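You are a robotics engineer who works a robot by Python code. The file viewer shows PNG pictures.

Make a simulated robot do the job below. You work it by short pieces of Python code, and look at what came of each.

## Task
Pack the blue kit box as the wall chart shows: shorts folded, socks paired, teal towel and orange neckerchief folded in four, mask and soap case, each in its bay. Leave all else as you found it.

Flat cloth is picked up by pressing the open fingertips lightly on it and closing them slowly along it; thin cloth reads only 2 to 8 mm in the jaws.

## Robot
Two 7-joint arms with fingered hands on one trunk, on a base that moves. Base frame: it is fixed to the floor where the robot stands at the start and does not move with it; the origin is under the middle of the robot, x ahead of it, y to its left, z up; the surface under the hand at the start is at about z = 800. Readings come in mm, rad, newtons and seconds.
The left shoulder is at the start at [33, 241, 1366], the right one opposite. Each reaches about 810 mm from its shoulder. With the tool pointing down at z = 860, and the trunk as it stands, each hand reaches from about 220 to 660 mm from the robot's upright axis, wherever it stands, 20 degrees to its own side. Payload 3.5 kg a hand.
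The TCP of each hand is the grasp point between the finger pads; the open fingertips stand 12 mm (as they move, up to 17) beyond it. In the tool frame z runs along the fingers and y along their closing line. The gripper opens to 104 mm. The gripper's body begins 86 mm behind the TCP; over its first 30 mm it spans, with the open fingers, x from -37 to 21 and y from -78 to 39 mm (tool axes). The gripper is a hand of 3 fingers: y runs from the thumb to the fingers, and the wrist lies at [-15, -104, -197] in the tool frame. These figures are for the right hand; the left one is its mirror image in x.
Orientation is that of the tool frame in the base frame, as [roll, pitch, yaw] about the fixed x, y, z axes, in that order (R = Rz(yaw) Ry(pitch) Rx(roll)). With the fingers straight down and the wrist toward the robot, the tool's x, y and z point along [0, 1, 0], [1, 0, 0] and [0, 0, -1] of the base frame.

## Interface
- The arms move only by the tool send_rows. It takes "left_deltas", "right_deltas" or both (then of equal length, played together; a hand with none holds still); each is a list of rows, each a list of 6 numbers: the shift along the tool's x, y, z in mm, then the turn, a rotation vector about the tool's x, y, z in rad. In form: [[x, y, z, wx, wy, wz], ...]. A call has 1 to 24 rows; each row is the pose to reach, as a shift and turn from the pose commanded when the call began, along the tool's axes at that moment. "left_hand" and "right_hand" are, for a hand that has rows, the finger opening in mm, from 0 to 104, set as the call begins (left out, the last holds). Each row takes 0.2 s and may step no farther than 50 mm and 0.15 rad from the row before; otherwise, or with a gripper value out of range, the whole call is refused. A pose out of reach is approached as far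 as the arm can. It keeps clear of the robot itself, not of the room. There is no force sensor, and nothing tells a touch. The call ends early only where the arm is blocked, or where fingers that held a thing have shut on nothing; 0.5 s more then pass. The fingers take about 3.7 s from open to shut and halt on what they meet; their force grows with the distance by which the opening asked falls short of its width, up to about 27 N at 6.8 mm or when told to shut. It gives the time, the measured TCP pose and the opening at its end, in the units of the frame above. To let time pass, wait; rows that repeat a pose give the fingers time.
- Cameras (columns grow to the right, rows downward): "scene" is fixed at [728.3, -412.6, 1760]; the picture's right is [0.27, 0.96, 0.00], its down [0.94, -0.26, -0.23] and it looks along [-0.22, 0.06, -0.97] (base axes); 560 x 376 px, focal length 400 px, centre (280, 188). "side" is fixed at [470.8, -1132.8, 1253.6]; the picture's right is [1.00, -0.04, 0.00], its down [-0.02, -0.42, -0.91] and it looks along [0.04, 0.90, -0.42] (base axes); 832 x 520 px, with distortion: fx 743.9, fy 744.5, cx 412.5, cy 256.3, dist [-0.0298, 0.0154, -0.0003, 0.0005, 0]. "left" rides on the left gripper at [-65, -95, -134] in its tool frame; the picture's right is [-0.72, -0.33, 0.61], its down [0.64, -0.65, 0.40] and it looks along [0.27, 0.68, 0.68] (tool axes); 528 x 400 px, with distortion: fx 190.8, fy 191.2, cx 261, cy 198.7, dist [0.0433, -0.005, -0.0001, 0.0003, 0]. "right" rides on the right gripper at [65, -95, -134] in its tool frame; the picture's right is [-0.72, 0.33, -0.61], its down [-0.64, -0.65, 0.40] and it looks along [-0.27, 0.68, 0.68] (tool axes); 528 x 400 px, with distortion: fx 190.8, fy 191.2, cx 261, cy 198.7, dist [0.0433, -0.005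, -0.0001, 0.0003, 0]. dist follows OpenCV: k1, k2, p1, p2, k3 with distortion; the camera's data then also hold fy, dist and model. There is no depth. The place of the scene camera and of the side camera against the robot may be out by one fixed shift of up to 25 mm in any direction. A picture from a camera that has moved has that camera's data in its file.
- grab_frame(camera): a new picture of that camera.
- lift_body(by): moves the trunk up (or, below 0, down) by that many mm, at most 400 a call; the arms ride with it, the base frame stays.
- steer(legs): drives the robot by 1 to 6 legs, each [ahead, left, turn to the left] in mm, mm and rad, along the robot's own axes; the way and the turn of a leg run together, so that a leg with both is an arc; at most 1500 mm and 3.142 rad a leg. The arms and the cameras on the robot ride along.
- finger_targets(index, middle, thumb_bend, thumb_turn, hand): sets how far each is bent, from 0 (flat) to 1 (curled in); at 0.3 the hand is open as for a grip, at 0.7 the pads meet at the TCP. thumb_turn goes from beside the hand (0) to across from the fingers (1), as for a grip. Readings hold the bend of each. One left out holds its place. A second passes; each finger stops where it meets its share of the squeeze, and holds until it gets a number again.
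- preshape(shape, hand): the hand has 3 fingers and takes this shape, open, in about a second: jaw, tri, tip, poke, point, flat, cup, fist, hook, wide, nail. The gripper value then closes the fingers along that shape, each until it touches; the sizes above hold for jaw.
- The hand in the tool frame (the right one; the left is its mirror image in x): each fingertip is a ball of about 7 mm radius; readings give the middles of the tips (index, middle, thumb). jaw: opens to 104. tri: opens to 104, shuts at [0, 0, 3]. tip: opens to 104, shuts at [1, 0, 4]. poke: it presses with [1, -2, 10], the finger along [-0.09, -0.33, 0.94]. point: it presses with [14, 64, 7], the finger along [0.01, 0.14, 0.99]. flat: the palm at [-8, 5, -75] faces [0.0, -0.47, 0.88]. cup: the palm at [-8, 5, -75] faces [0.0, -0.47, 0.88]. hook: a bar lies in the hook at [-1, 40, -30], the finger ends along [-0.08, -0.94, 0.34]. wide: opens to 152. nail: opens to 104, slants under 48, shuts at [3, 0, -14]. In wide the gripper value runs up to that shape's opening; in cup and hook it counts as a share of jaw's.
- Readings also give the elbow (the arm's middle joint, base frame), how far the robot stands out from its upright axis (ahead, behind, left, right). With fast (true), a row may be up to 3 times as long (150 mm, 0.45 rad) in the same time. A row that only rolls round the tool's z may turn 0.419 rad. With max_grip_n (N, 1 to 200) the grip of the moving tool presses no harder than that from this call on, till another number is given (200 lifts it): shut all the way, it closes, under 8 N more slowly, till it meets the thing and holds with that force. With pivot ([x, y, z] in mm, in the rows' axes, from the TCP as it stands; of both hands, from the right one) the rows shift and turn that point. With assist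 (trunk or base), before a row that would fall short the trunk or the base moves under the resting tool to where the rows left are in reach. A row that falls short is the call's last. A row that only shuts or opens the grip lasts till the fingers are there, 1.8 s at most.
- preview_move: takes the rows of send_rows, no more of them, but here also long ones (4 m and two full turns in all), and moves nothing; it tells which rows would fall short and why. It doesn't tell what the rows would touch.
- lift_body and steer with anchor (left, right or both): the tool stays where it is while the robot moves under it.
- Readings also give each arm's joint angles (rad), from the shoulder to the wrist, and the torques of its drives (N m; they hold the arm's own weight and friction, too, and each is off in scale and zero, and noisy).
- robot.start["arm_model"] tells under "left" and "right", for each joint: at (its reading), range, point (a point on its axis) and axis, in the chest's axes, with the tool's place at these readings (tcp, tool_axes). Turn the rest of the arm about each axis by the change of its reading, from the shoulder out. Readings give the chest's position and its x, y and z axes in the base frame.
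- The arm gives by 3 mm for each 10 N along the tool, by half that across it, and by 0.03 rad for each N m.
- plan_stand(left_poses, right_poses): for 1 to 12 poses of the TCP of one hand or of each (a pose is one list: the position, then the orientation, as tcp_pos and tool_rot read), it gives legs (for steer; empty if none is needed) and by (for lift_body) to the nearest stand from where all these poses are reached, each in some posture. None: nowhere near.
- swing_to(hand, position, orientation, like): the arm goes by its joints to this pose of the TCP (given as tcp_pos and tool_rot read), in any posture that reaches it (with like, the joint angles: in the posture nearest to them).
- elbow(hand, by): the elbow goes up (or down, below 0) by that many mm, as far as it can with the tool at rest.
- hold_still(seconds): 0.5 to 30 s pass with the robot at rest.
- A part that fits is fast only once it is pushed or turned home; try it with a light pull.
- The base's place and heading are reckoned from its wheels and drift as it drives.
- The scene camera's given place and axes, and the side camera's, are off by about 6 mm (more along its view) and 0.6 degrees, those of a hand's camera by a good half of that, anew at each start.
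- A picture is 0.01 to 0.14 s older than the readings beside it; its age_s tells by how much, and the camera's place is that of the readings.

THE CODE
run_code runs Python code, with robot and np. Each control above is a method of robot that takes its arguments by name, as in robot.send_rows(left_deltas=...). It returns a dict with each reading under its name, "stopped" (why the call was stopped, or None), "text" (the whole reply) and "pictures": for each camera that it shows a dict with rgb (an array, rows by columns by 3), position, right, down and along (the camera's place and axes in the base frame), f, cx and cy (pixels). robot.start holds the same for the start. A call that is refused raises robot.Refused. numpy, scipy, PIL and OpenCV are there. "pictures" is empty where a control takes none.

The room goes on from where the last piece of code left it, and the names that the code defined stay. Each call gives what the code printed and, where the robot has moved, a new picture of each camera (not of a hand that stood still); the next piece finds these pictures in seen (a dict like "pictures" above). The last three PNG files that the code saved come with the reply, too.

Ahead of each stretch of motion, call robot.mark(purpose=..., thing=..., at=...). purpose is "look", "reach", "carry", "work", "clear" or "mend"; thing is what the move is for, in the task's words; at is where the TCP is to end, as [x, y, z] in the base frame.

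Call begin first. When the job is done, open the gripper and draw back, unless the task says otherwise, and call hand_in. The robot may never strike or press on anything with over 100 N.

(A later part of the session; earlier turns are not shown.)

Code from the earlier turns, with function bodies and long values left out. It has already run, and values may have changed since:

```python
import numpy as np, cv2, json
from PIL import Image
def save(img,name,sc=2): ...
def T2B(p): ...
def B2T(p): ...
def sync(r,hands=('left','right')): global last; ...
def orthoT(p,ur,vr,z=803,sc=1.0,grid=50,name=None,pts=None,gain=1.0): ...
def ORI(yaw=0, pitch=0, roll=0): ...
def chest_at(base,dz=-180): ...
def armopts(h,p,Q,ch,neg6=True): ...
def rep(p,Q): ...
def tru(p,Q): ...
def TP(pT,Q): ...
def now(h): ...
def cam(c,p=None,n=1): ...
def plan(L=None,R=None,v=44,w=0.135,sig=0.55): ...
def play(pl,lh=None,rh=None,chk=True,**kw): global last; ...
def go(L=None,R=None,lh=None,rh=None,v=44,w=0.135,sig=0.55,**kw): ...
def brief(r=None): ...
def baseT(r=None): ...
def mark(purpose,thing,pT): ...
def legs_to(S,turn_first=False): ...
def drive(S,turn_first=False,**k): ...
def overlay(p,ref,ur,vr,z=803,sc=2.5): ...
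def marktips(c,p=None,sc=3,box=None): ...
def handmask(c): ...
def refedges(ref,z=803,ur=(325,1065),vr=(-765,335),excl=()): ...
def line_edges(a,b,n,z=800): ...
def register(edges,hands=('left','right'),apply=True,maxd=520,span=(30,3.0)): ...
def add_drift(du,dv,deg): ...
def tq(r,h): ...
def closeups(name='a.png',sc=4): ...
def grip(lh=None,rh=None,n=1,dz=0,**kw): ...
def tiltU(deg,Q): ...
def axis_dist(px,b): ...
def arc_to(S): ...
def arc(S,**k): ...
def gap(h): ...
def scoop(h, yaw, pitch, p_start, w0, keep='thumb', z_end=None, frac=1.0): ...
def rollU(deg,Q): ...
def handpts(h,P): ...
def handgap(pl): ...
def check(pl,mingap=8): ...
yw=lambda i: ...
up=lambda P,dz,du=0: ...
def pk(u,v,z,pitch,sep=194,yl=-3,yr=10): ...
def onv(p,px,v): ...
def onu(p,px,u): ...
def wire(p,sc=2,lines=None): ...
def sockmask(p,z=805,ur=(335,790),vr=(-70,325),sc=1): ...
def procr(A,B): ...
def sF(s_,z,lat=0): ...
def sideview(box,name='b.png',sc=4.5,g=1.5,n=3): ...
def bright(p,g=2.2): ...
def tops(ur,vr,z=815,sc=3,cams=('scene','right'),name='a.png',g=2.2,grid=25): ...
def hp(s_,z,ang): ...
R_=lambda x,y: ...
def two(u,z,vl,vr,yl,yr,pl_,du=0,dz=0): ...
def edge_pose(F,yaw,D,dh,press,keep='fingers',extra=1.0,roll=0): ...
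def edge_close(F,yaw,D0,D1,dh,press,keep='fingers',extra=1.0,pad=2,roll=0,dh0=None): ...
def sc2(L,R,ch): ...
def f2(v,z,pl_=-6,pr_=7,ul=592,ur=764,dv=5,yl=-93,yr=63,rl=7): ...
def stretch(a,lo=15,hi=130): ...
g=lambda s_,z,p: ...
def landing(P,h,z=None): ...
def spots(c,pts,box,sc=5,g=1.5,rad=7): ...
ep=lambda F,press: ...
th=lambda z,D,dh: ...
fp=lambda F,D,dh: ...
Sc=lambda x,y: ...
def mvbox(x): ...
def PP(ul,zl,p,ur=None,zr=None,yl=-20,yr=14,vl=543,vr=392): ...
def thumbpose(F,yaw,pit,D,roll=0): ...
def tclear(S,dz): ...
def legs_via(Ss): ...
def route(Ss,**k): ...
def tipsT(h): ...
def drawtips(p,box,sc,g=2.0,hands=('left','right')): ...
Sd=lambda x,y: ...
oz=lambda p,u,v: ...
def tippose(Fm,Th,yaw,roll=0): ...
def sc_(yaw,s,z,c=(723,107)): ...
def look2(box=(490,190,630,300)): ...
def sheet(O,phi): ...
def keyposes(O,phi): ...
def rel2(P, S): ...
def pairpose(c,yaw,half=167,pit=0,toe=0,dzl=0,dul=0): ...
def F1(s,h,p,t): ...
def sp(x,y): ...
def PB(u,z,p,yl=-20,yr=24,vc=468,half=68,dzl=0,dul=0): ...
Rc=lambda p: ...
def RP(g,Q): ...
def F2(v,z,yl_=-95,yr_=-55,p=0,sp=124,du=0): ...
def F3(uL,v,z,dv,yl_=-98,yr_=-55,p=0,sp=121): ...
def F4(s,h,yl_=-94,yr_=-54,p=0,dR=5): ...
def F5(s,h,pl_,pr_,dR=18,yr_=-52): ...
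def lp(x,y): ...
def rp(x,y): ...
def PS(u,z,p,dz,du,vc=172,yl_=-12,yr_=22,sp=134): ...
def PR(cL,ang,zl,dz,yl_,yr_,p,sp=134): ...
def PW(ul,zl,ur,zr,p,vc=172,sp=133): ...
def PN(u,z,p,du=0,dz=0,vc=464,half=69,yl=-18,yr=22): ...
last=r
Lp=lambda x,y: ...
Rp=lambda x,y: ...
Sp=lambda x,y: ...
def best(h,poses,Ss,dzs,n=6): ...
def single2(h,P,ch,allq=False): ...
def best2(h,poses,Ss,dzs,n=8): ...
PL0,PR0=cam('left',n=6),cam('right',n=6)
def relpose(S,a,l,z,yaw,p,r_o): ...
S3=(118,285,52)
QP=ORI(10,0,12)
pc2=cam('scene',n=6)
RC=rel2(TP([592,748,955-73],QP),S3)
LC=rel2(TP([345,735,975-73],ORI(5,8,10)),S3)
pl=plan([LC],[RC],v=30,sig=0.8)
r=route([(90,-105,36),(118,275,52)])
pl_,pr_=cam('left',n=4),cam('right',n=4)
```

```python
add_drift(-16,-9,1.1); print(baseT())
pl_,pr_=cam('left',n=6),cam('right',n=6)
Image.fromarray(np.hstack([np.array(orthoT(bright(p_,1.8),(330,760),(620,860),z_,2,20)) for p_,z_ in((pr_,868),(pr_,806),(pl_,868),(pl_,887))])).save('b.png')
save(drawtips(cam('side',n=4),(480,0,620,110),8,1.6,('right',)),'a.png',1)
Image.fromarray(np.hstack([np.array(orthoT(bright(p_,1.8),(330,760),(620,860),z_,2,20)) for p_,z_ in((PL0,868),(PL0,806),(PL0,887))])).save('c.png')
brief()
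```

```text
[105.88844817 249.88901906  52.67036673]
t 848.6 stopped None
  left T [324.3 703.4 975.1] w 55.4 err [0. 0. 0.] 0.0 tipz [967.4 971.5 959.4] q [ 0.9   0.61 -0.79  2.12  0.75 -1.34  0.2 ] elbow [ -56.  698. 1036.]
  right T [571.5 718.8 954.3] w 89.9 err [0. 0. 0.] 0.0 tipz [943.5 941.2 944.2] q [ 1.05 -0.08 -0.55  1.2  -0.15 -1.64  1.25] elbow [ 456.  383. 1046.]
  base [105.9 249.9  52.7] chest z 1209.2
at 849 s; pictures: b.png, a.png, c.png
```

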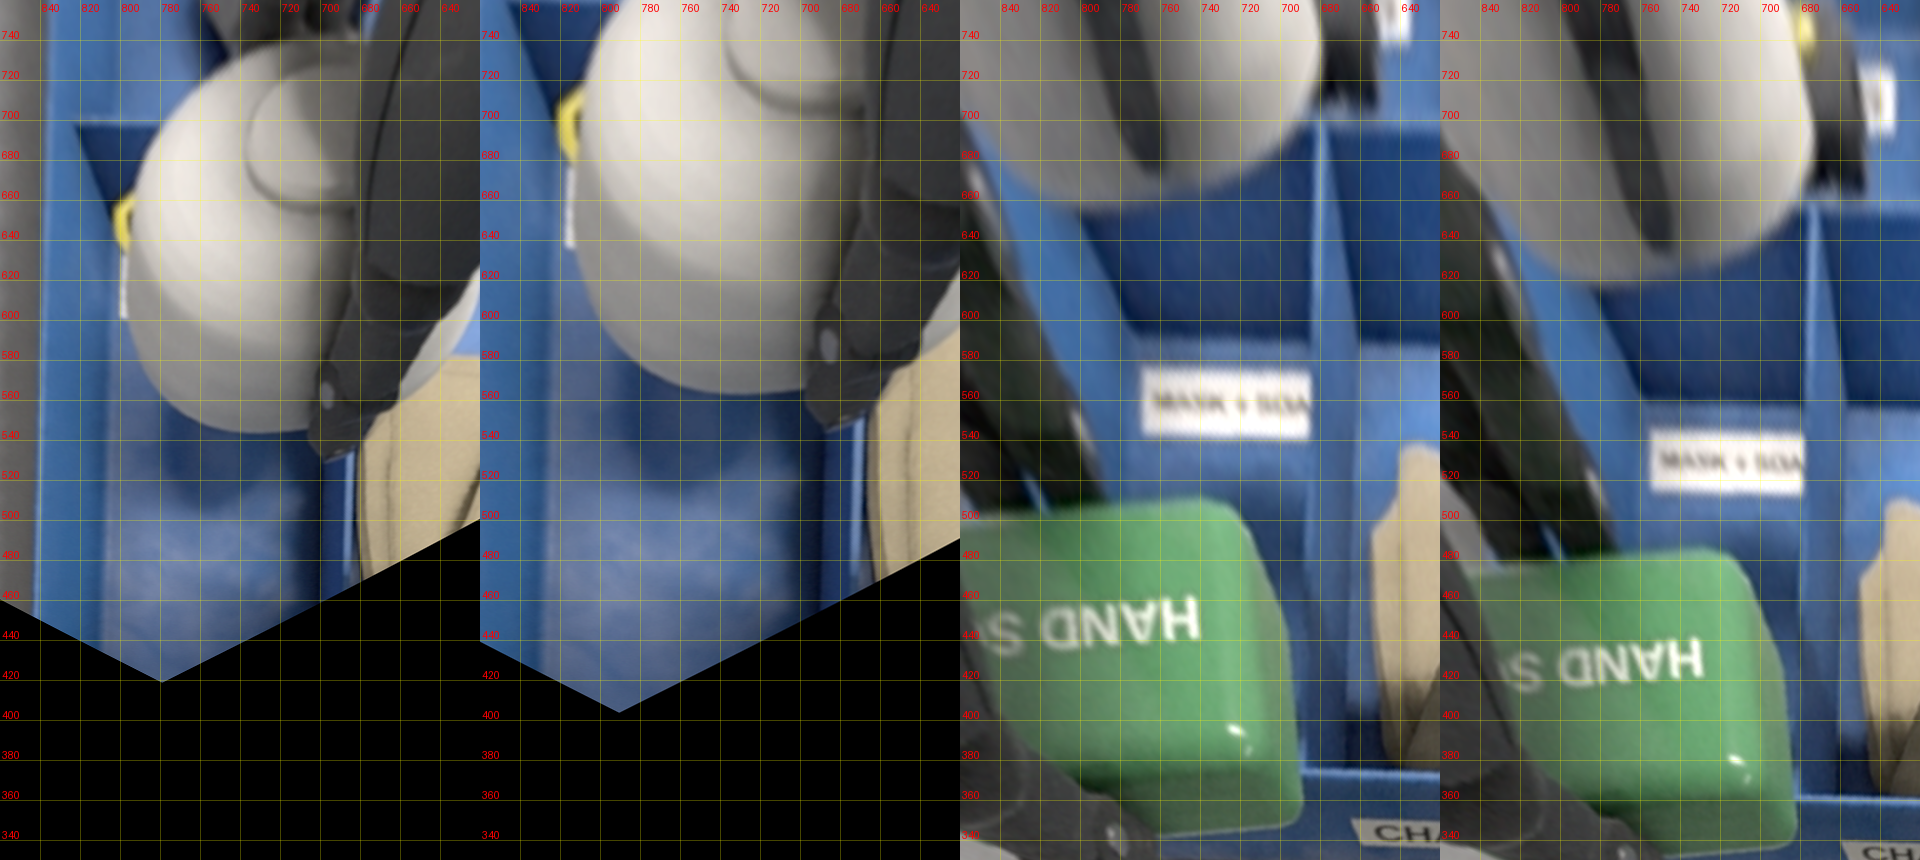

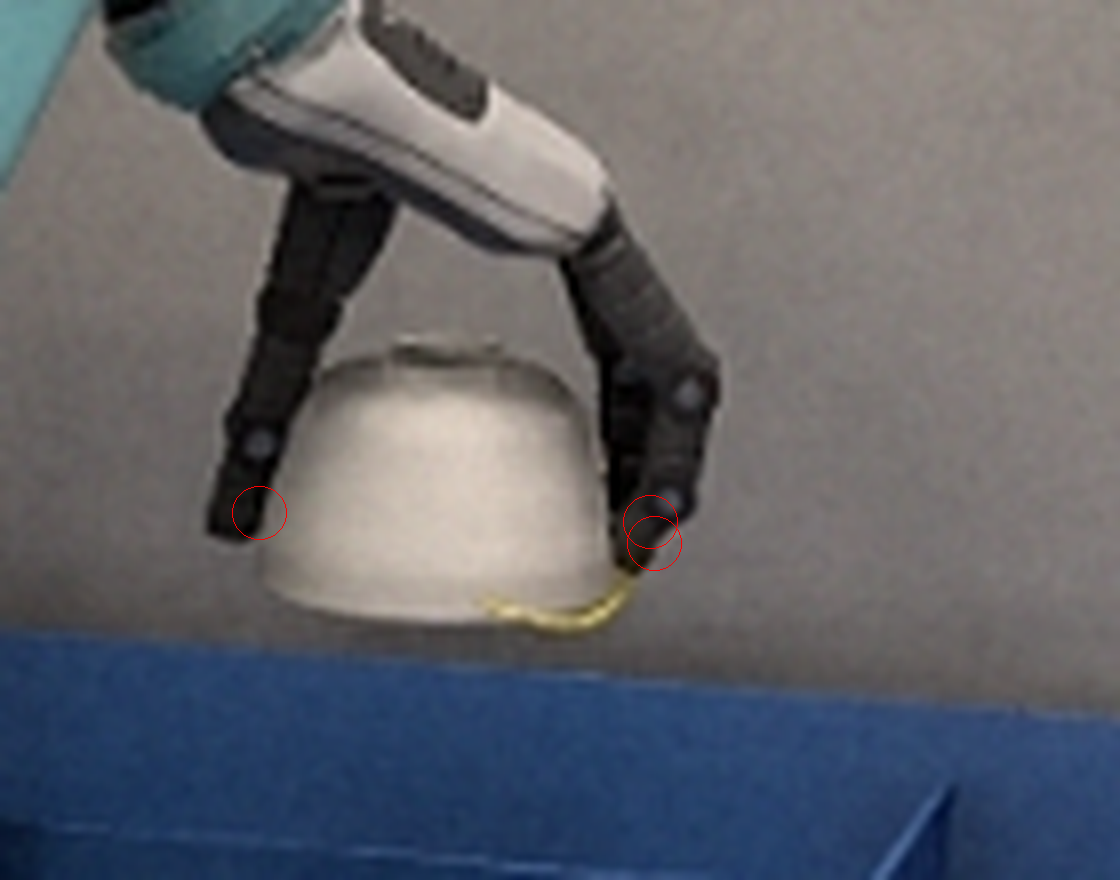

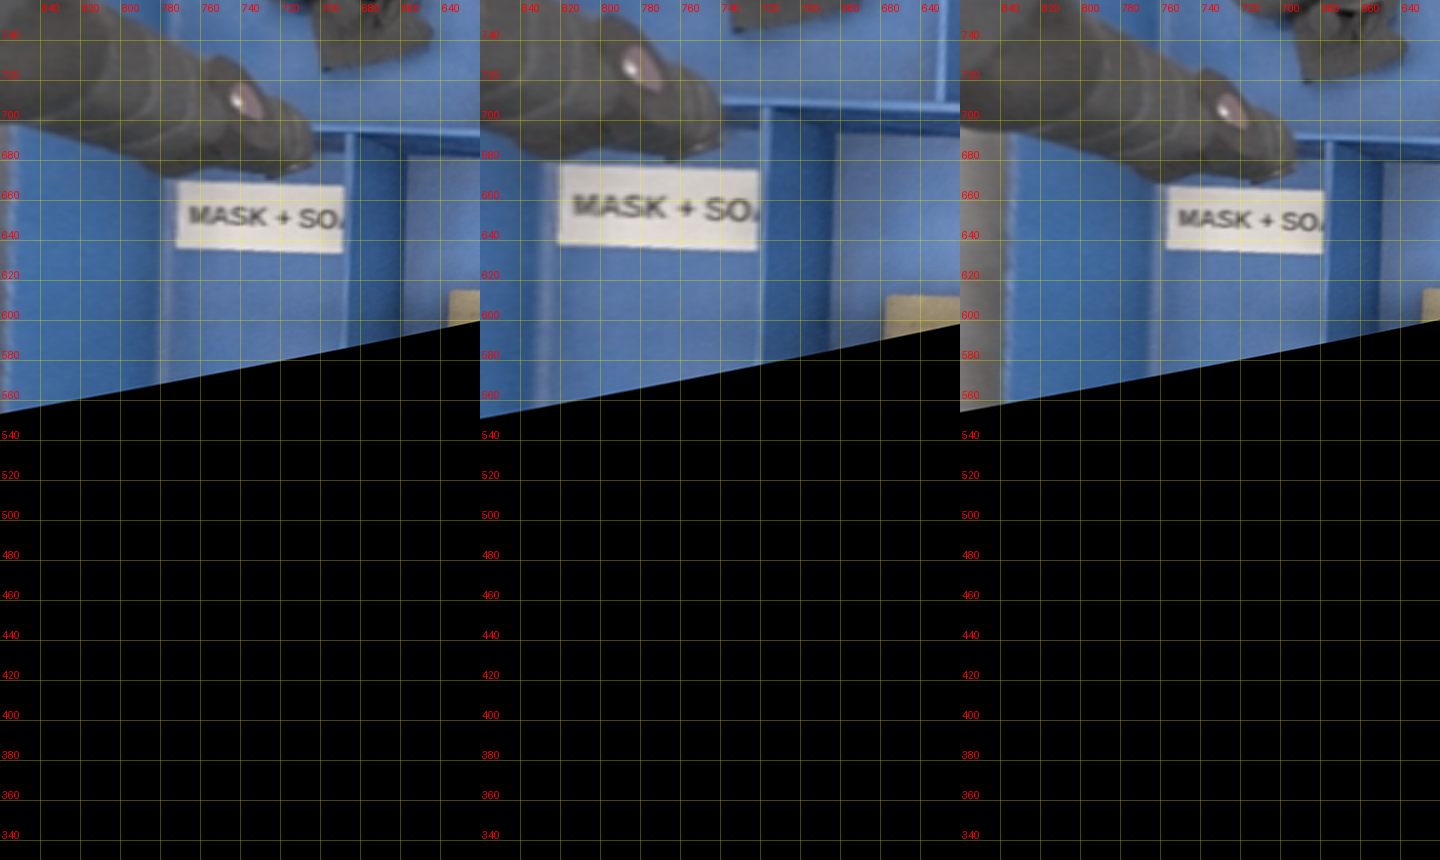

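```python
sync(last)
r=robot.elbow(hand='right',by=80); last=r; brief(r)
QP=ORI(9,0,12)
mark('carry','mask',[596,755,915])
go(R=[TP([594,753,935],QP),TP([596,755,914],QP)],v=[16,10]); brief(); print(last['right_grip_width'])
pr_=cam('right',n=6); pl_=cam('left',n=4)
Image.fromarray(np.hstack([np.array(orthoT(bright(p_,2.0),(480,720),(660,860),z_,3,10)) for p_,z_ in((pr_,892),(pr_,868))])).save('b.png')
save(bright(pl_,1.8)['rgb'][80:260,180:360],'a.png',6)
```

```text
t 850.0 stopped None
  left T [324.3 703.5 975.5] w 55.4 err [0.1 0.1 0.4] 0.002 tipz [967.9 971.9 959.8] q [ 0.9   0.61 -0.79  2.12  0.75 -1.33  0.2 ] elbow [ -56.  699. 1036.]
  right T [571.8 718.9 954.3] w 89.9 err [0.3 0.  0. ] 0.003 tipz [943.6 941.2 944.1] q [ 1.38  0.18 -1.24  1.2   0.51 -1.56  1.7 ] elbow [ 532.  370. 1121.]
  base [105.8 250.3  52.7] chest z 1209.4
t 851.6 stopped None
  left T [324.3 703.6 975.4] w 55.4 err [0.  0.2 0.3] 0.0 tipz [967.7 971.8 959.7] q [ 0.9   0.61 -0.79  2.12  0.75 -1.33  0.2 ] elbow [ -56.  699. 1036.]
  right T [596.2 755.5 914.4] w 89.9 err [0.2 0.5 0.4] 0.008 tipz [903.3 901.  904.6] q [ 1.38 -0.   -1.24  0.73  0.48 -1.31  1.61] elbow [ 487.  405. 1123.]
  base [105.8 250.3  52.7] chest z 1209.3
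89.9
at 852 s; pictures: scene, right, side, b.png, a.png
```

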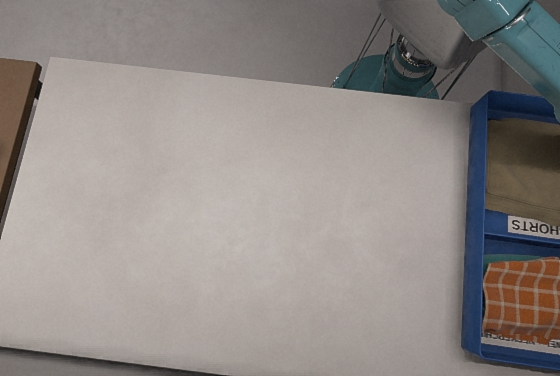

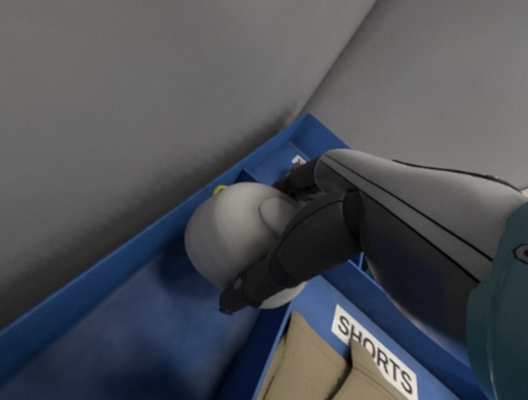

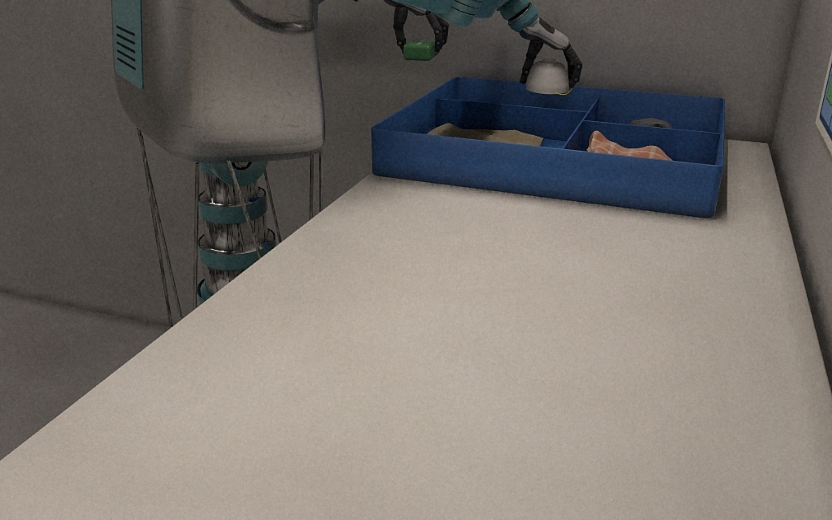

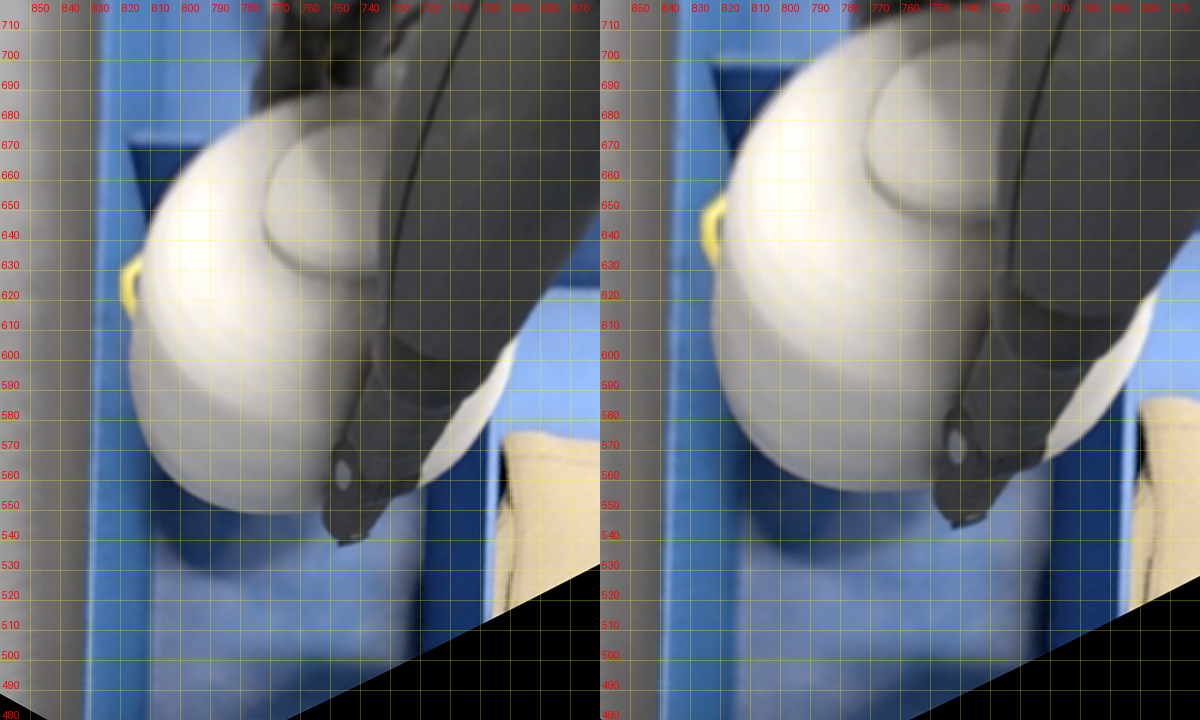

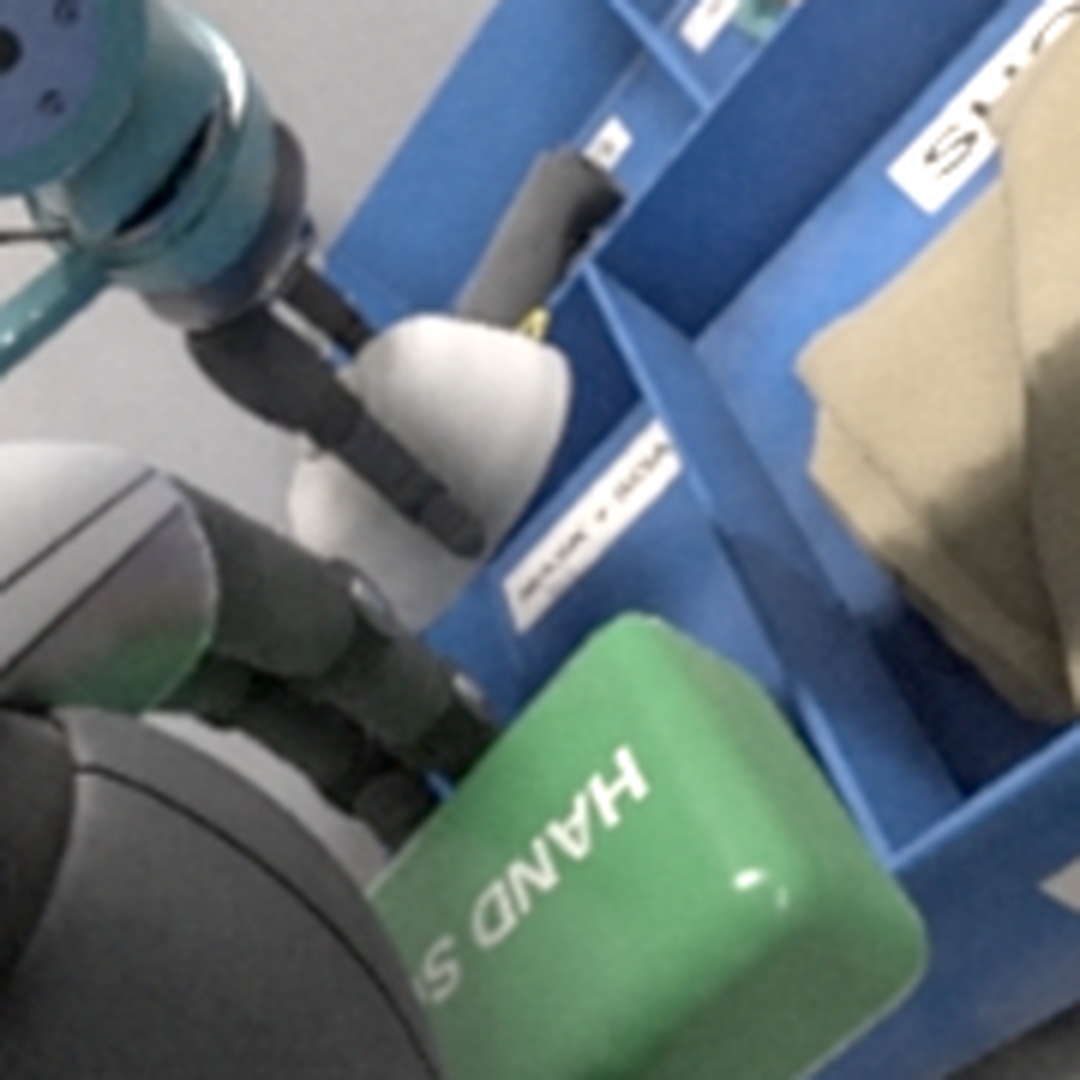

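```python
PT=TP([596,756,828],QP)
pl=plan(R=[TP([596,756,860],QP),PT],v=[12,7]); print(check(pl))
for dz in(-160,-190,-210): print(dz,single2('right',PT,chest_at(baseT(),dz)),tclear(baseT(),dz),single2('left',TP([440,759,828],ORI(-1,8,10)),chest_at(baseT(),dz)))
```

```text
True
-160 (2, array([ 1.47, -0.11, -2.16,  0.42,  1.26, -0.91,  1.78]), (array([ 470.,  418., 1122.]), 114, 59)) (124, 102) (72, array([ 0.83,  0.02, -0.56,  1.13,  0.62, -0.97, -0.59]), (array([ 95., 612., 990.]), 48, 49))
-190 (47, array([ 1.62, -0.  , -2.16,  0.7 ,  1.21, -0.98,  1.91]), (array([ 507.,  413., 1128.]), 114, 59)) (107, 95) (72, array([ 0.83, -0.  , -0.49,  1.25,  0.56, -1.09, -0.57]), (array([101., 611., 956.]), 48, 49))
-210 (74, array([ 1.69,  0.04, -2.16,  0.82,  1.21, -1.02,  1.95]), (array([ 521.,  411., 1127.]), 114, 59)) (98, 92) (72, array([ 0.88,  0.05, -0.56,  1.32,  0.6 , -1.12, -0.48]), (array([ 96., 628., 942.]), 48, 48))
at 852 s; pictures: scene, side
```

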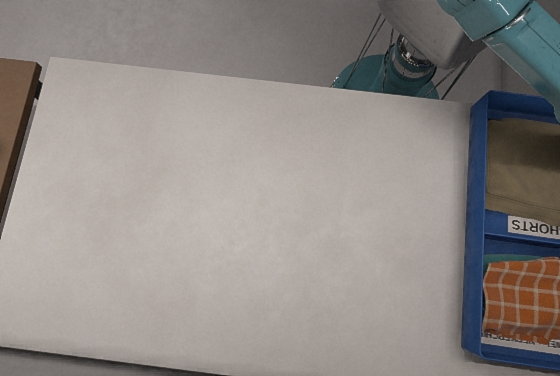

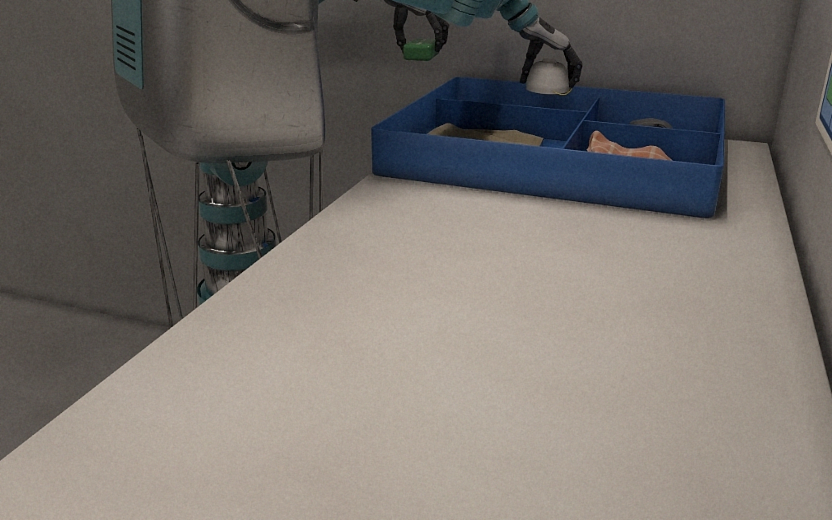

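```python
mark('carry','mask',[596,756,828])
r=robot.lift_body(by=-35); sync(r); brief(r)
pT=B2T(now('right')[0])
if abs(pT[1]-756)<4 and not r['stopped']:
    go(R=[TP([596,756,855],QP),PT],v=[10,7]); brief(); print(last['right_grip_width'])
pr_=cam('right',n=6); pl_=cam('left',n=4)
Image.fromarray(np.hstack([np.array(orthoT(bright(p_,2.4),(480,720),(660,860),z_,3,10)) for p_,z_ in((pr_,806),(pr_,868))])).save('b.png')
save(bright(pl_,1.8)['rgb'][80:260,180:360],'a.png',6)
```

```text
t 852.7 stopped None
  left T [324.2 703.1 941.3] w 55.4 err [0. 0. 0.] 0.0 tipz [933.7 937.7 925.6] q [ 0.88  0.59 -0.74  2.16  0.72 -1.38  0.19] elbow [-50. 699. 989.]
  right T [596.  754.5 879.7] w 89.9 err [0. 0. 0.] 0.0 tipz [868.8 866.5 869.6] q [ 1.19 -0.1  -0.65  0.85 -0.07 -1.43  1.38] elbow [ 463.  408. 1038.]
  base [105.9 250.2  52.7] chest z 1174.0
at 853 s; pictures: scene, right, left, side, b.png, a.png
```

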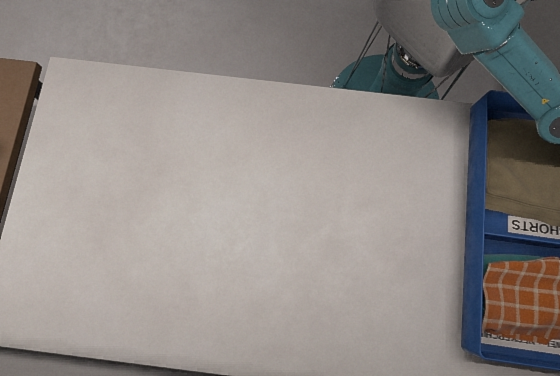

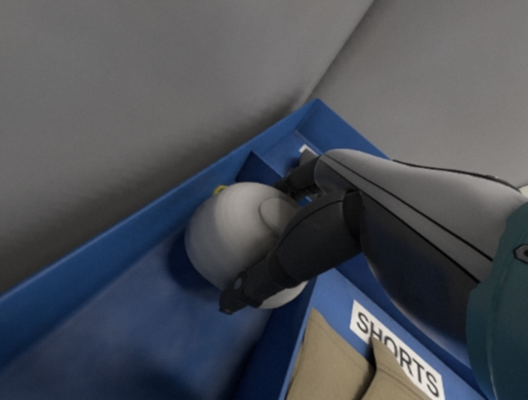

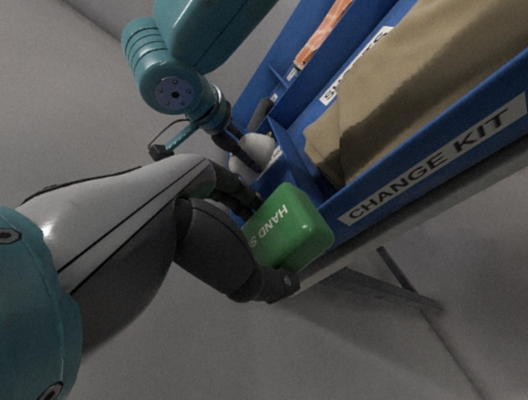

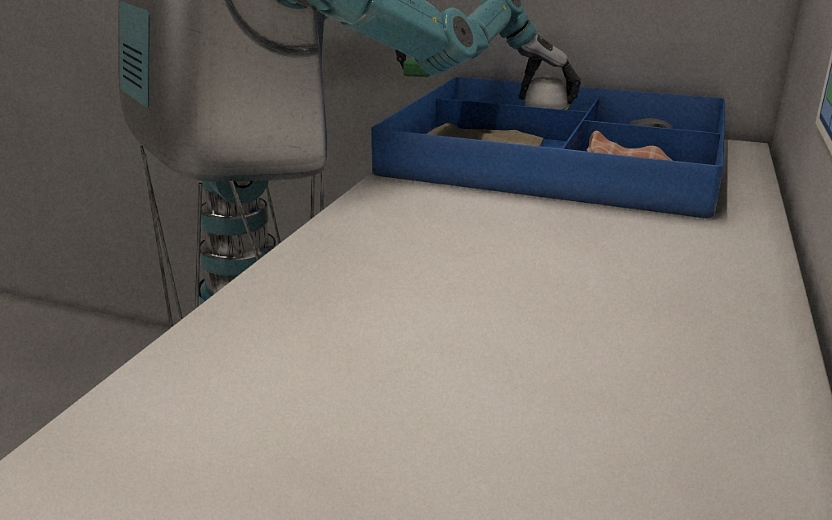

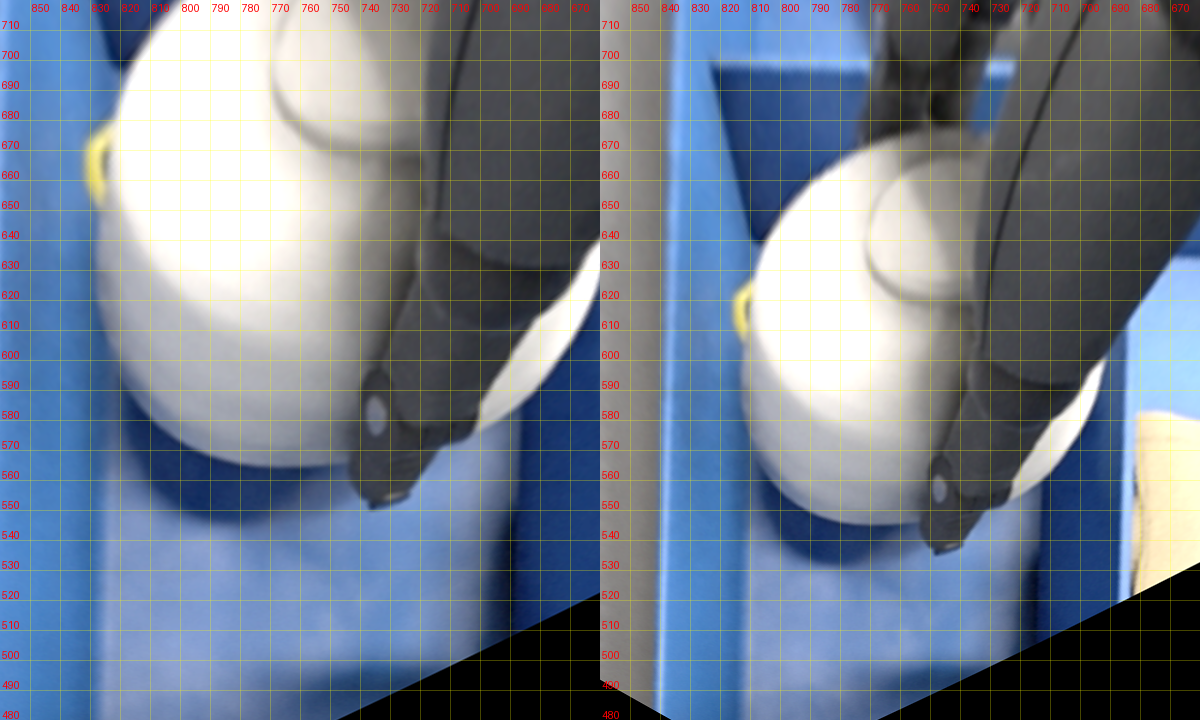

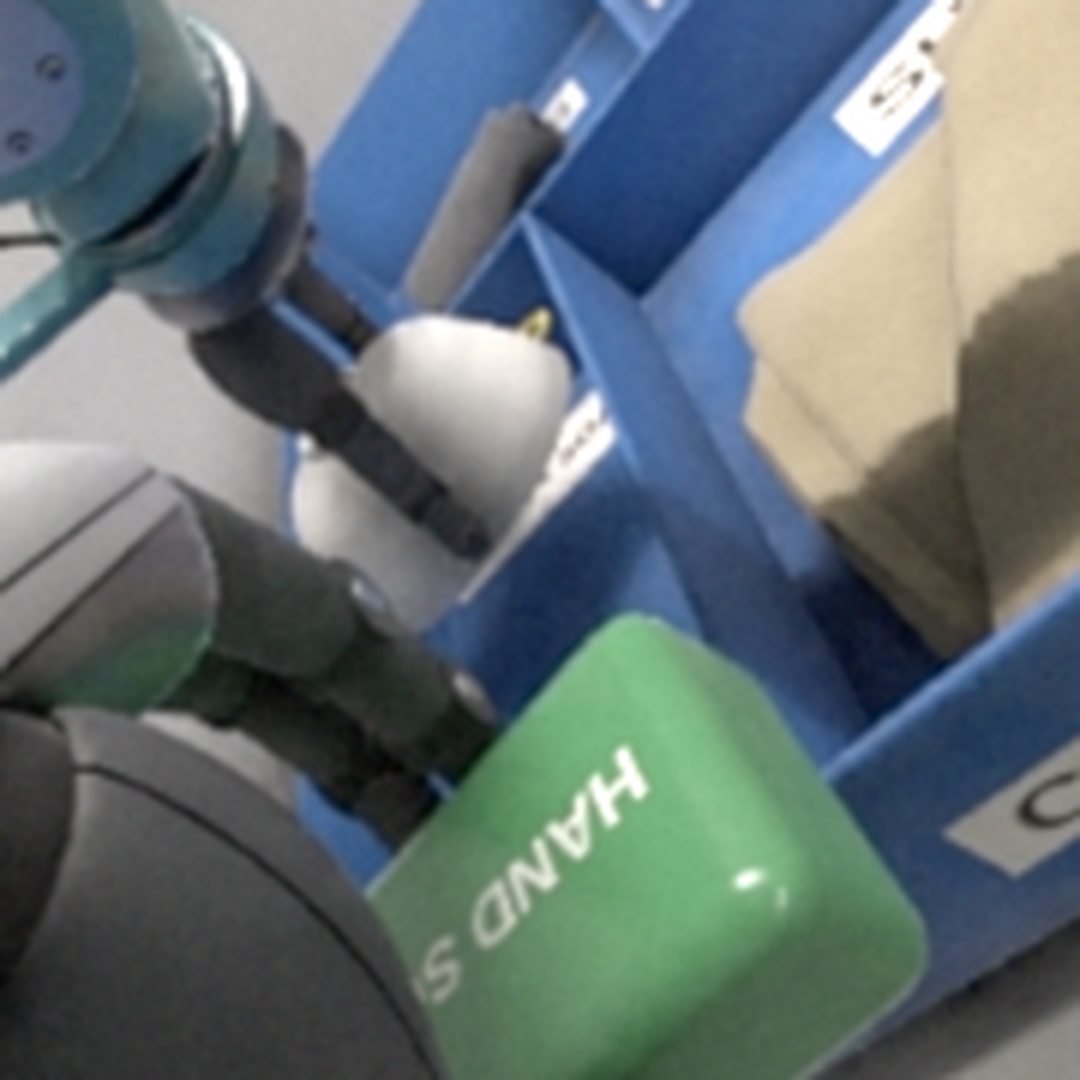

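```python
go(R=[TP([596,756.5,852],QP),TP([596,756.5,828],QP)],v=[10,7]); brief(); print(last['right_grip_width'])
pr_=cam('right',n=6)
Image.fromarray(np.hstack([np.array(orthoT(bright(p_,2.4),(480,720),(660,860),z_,3,10)) for p_,z_ in((pr_,806),(pr_,868))])).save('b.png')
save(bright(pr_,2.2)['rgb'][100:400,100:400],'a.png',3)
```

```text
t 854.7 stopped None
  left T [324.3 703.4 940.2] w 55.4 err [ 0.1  0.3 -1.1] 0.002 tipz [932.5 936.6 924.5] q [ 0.87  0.6  -0.74  2.16  0.72 -1.38  0.19] elbow [-51. 699. 989.]
  right T [595.9 757.6 827.4] w 89.9 err [-0.1  1.1 -0.6] 0.007 tipz [816.5 814.1 817.4] q [ 1.23 -0.07 -0.95  0.7   0.15 -1.26  1.54] elbow [ 470.  408. 1043.]
  base [105.8 250.3  52.7] chest z 1174.5
89.9
at 855 s; pictures: scene, right, side, b.png, a.png
```

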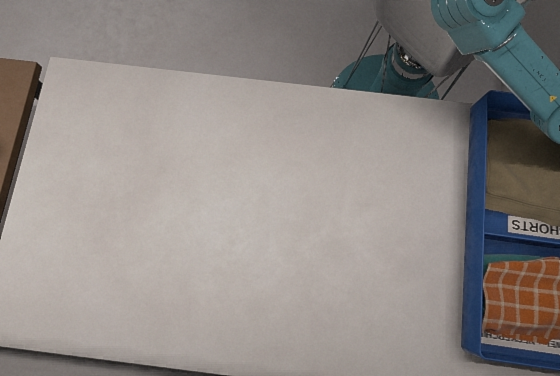

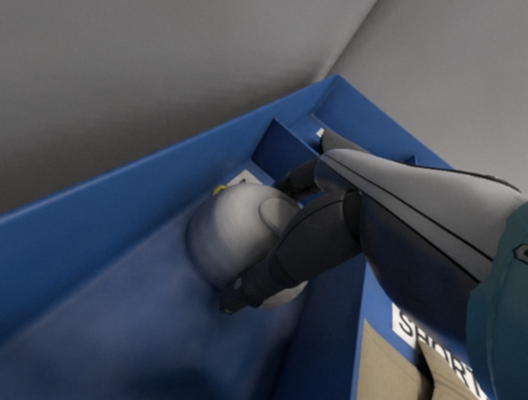

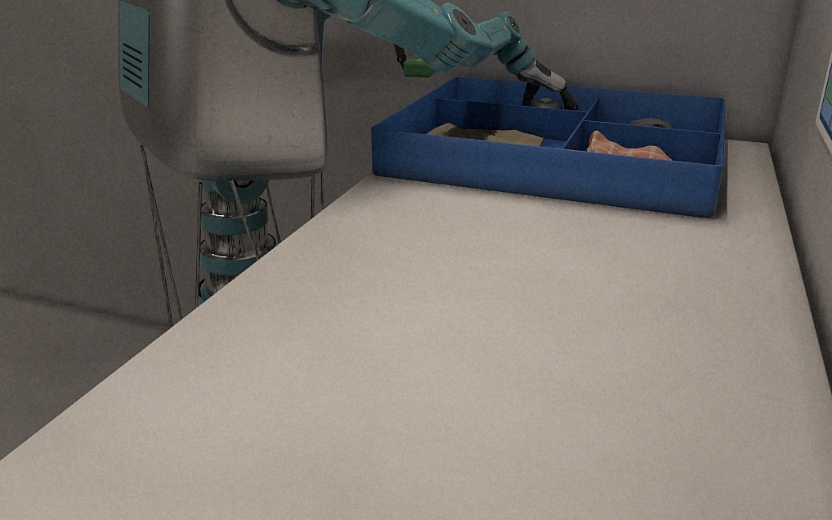

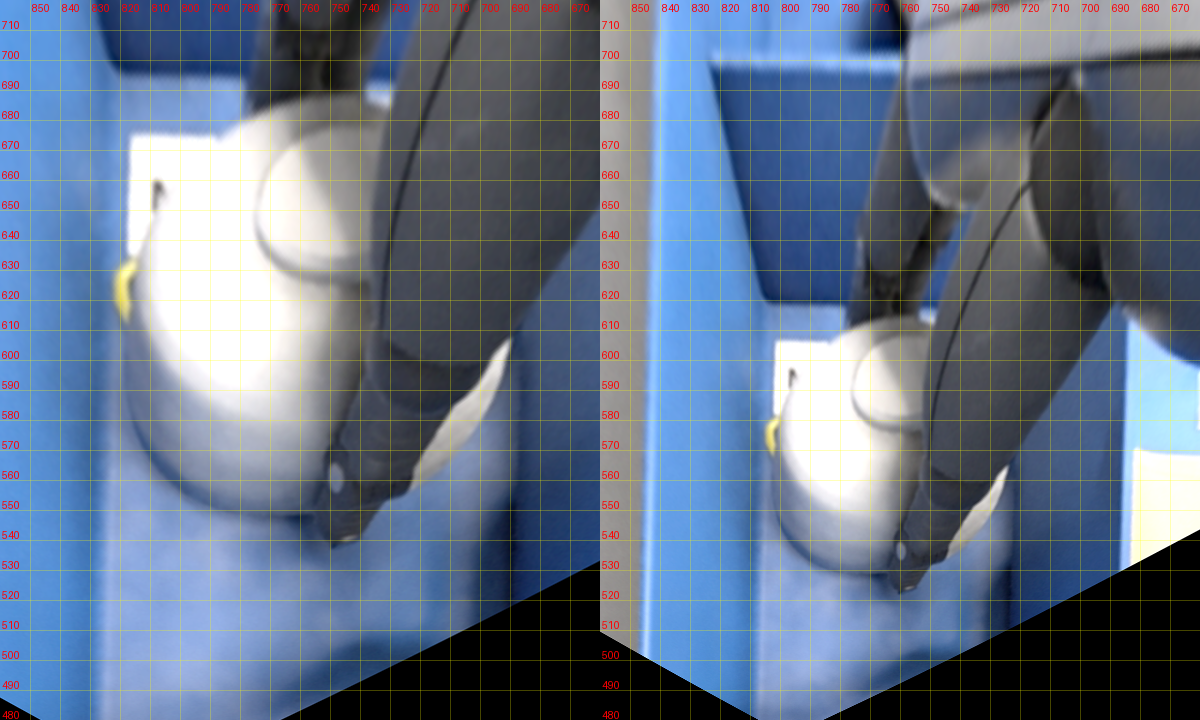

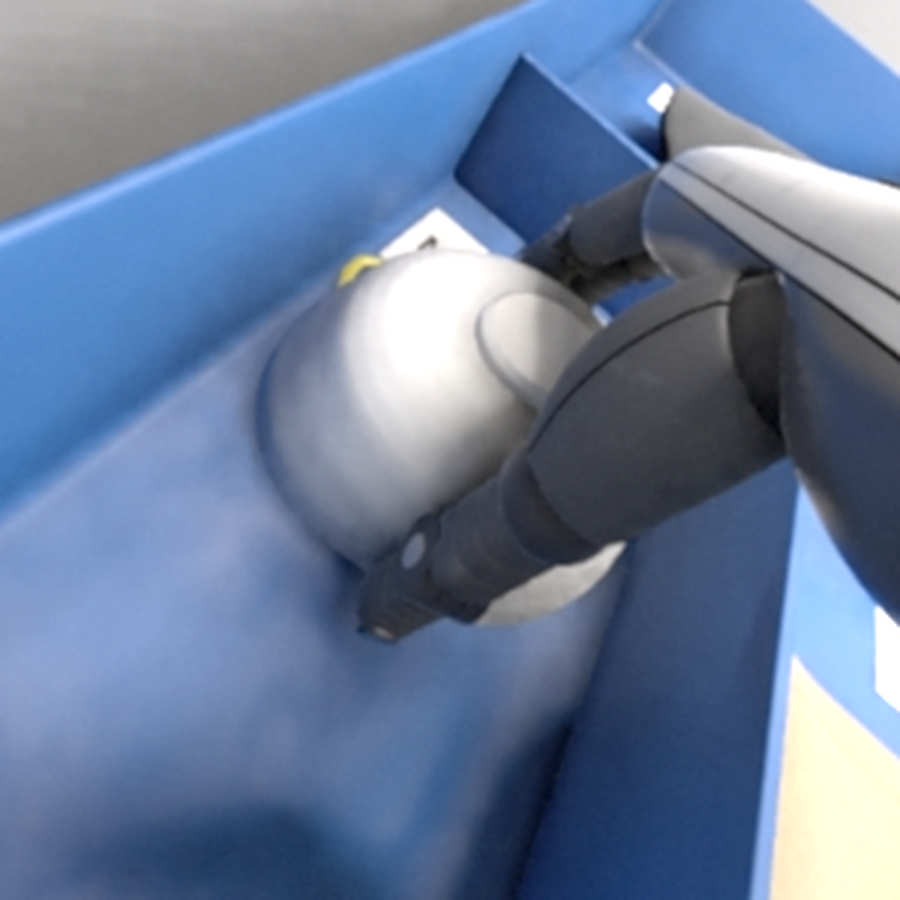

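```python
mark('clear','mask',[596,752,925])
play(plan(R=[TP([596,756.2,826.5],QP)],v=0.3,sig=0.4),rh=128); print(last['right_grip_width'],tipsT('right').round())
pr_=cam('right',n=3); save(bright(pr_,2.2)['rgb'][100:400,100:400],'a.png',3)
if last['right_grip_width']>122:
    go(R=[TP([596,755,865],QP),TP([598,748,925],QP)],v=[12,22]); brief()
pr_=cam('right',n=6)
Image.fromarray(np.hstack([np.array(orthoT(bright(p_,2.0),(420,720),(660,860),z_,3,10)) for p_,z_ in((pr_,806),(pr_,859))])).save('b.png')
```

```text
127.0 [[665. 774. 832.]
 [669. 758. 826.]
 [527. 744. 831.]]
t 859.6 stopped None
  left T [324.4 703.4 940.2] w 55.0 err [ 0.2  0.3 -1.1] 0.002 tipz [932.5 936.6 924.5] q [ 0.88  0.6  -0.74  2.16  0.72 -1.38  0.19] elbow [-51. 699. 989.]
  right T [598.2 748.8 924.5] w 127.0 err [ 0.2  0.8 -0.5] 0.01 tipz [923.1 917.6 922.5] q [ 1.39  0.08 -1.09  0.98  0.4  -1.51  1.58] elbow [ 515.  397. 1084.]
  base [105.8 250.3  52.7] chest z 1174.1
at 860 s; pictures: scene, right, side, a.png, b.png
```

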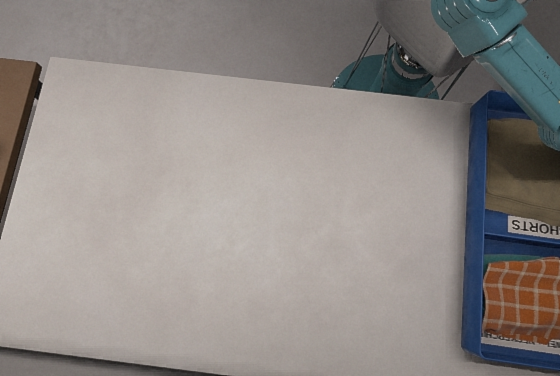

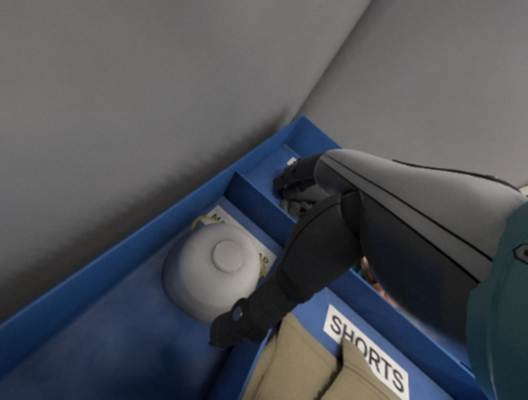

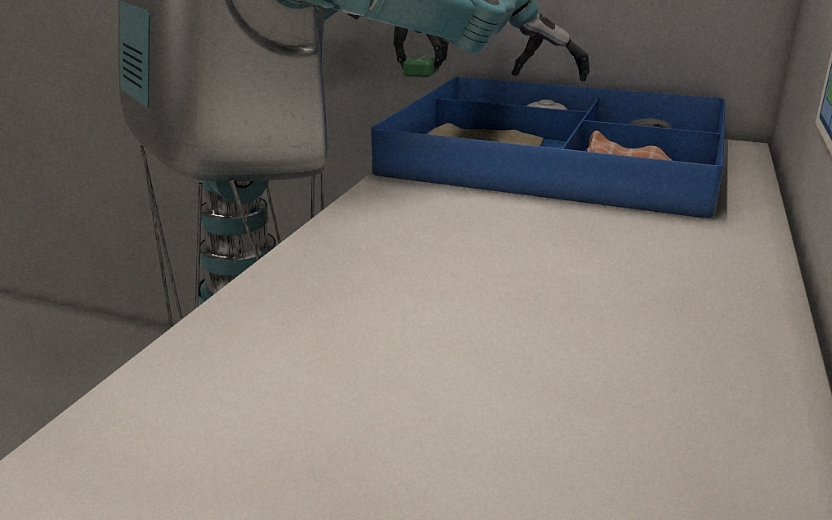

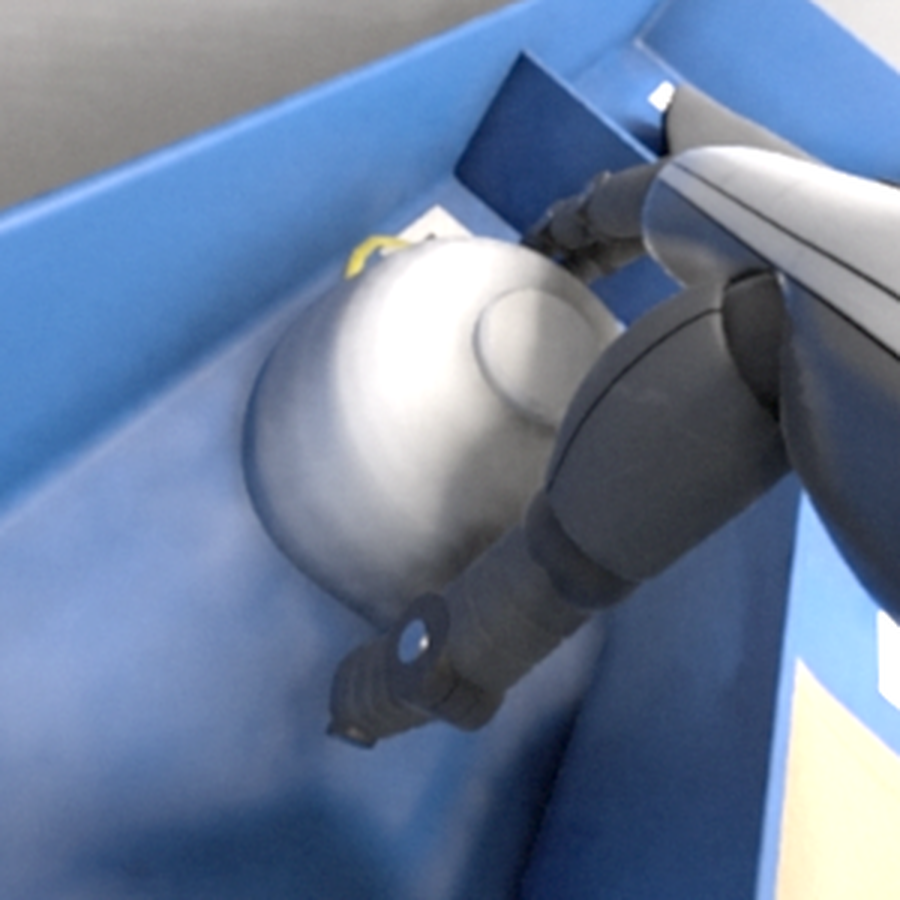

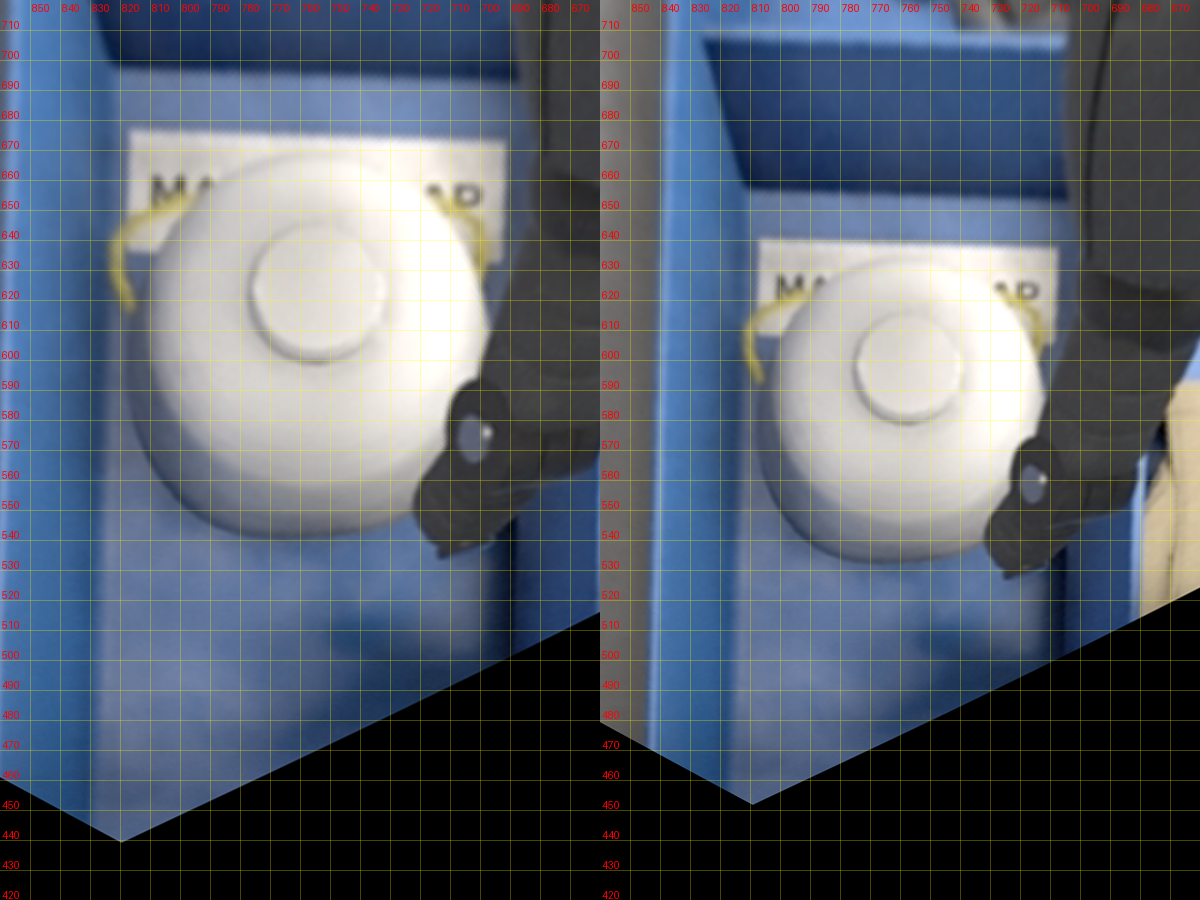

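```python
QL=ORI(-1,8,10)
mark('carry','soap case',[458,757,895])
b=baseT()
pl=plan([TP([335,708,940],ORI(5,8,10)),TP([440,750,935],QL),TP([458,757,895],QL)],[TP([612,660,975],ORI(18,2,8)),TP([600,545,1000],ORI(36,6,2)),TP([590,520,1000],ORI(40,8,0))],v=[36,34,16],sig=0.7)
print(len(pl['left']),handgap(pl).round())
play(pl); brief(); print(last['left_grip_width'])
pl_=cam('left',n=6); pr_=cam('right',n=4)
Image.fromarray(np.hstack([np.array(orthoT(bright(p_,2.0),(330,600),(660,860),z_,3,10)) for p_,z_ in((pl_,806),(pl_,887),(pl_,905))])).save('b.png')
```

```text
11 [ 95. 106. 115. 109. 105. 122. 156. 182. 189. 194. 196.]
t 862.3 stopped None
  left T [458.4 757.3 893.8] w 55.4 err [ 0.4  0.3 -1.2] 0.005 tipz [886.1 890.1 878. ] q [ 1.07  0.26 -0.85  1.43  0.78 -1.09 -0.18] elbow [  61.  688. 1004.]
  right T [591.  520.6 999. ] w 127.0 err [ 1.   0.6 -1. ] 0.001 tipz [1006.  1004.4  987.4] q [ 1.26  0.87 -1.    2.24  0.66 -1.76  1.27] elbow [ 631.  194. 1090.]
  base [105.8 250.3  52.7] chest z 1174.0
55.4
at 862 s; pictures: scene, right, left, side, b.png
```

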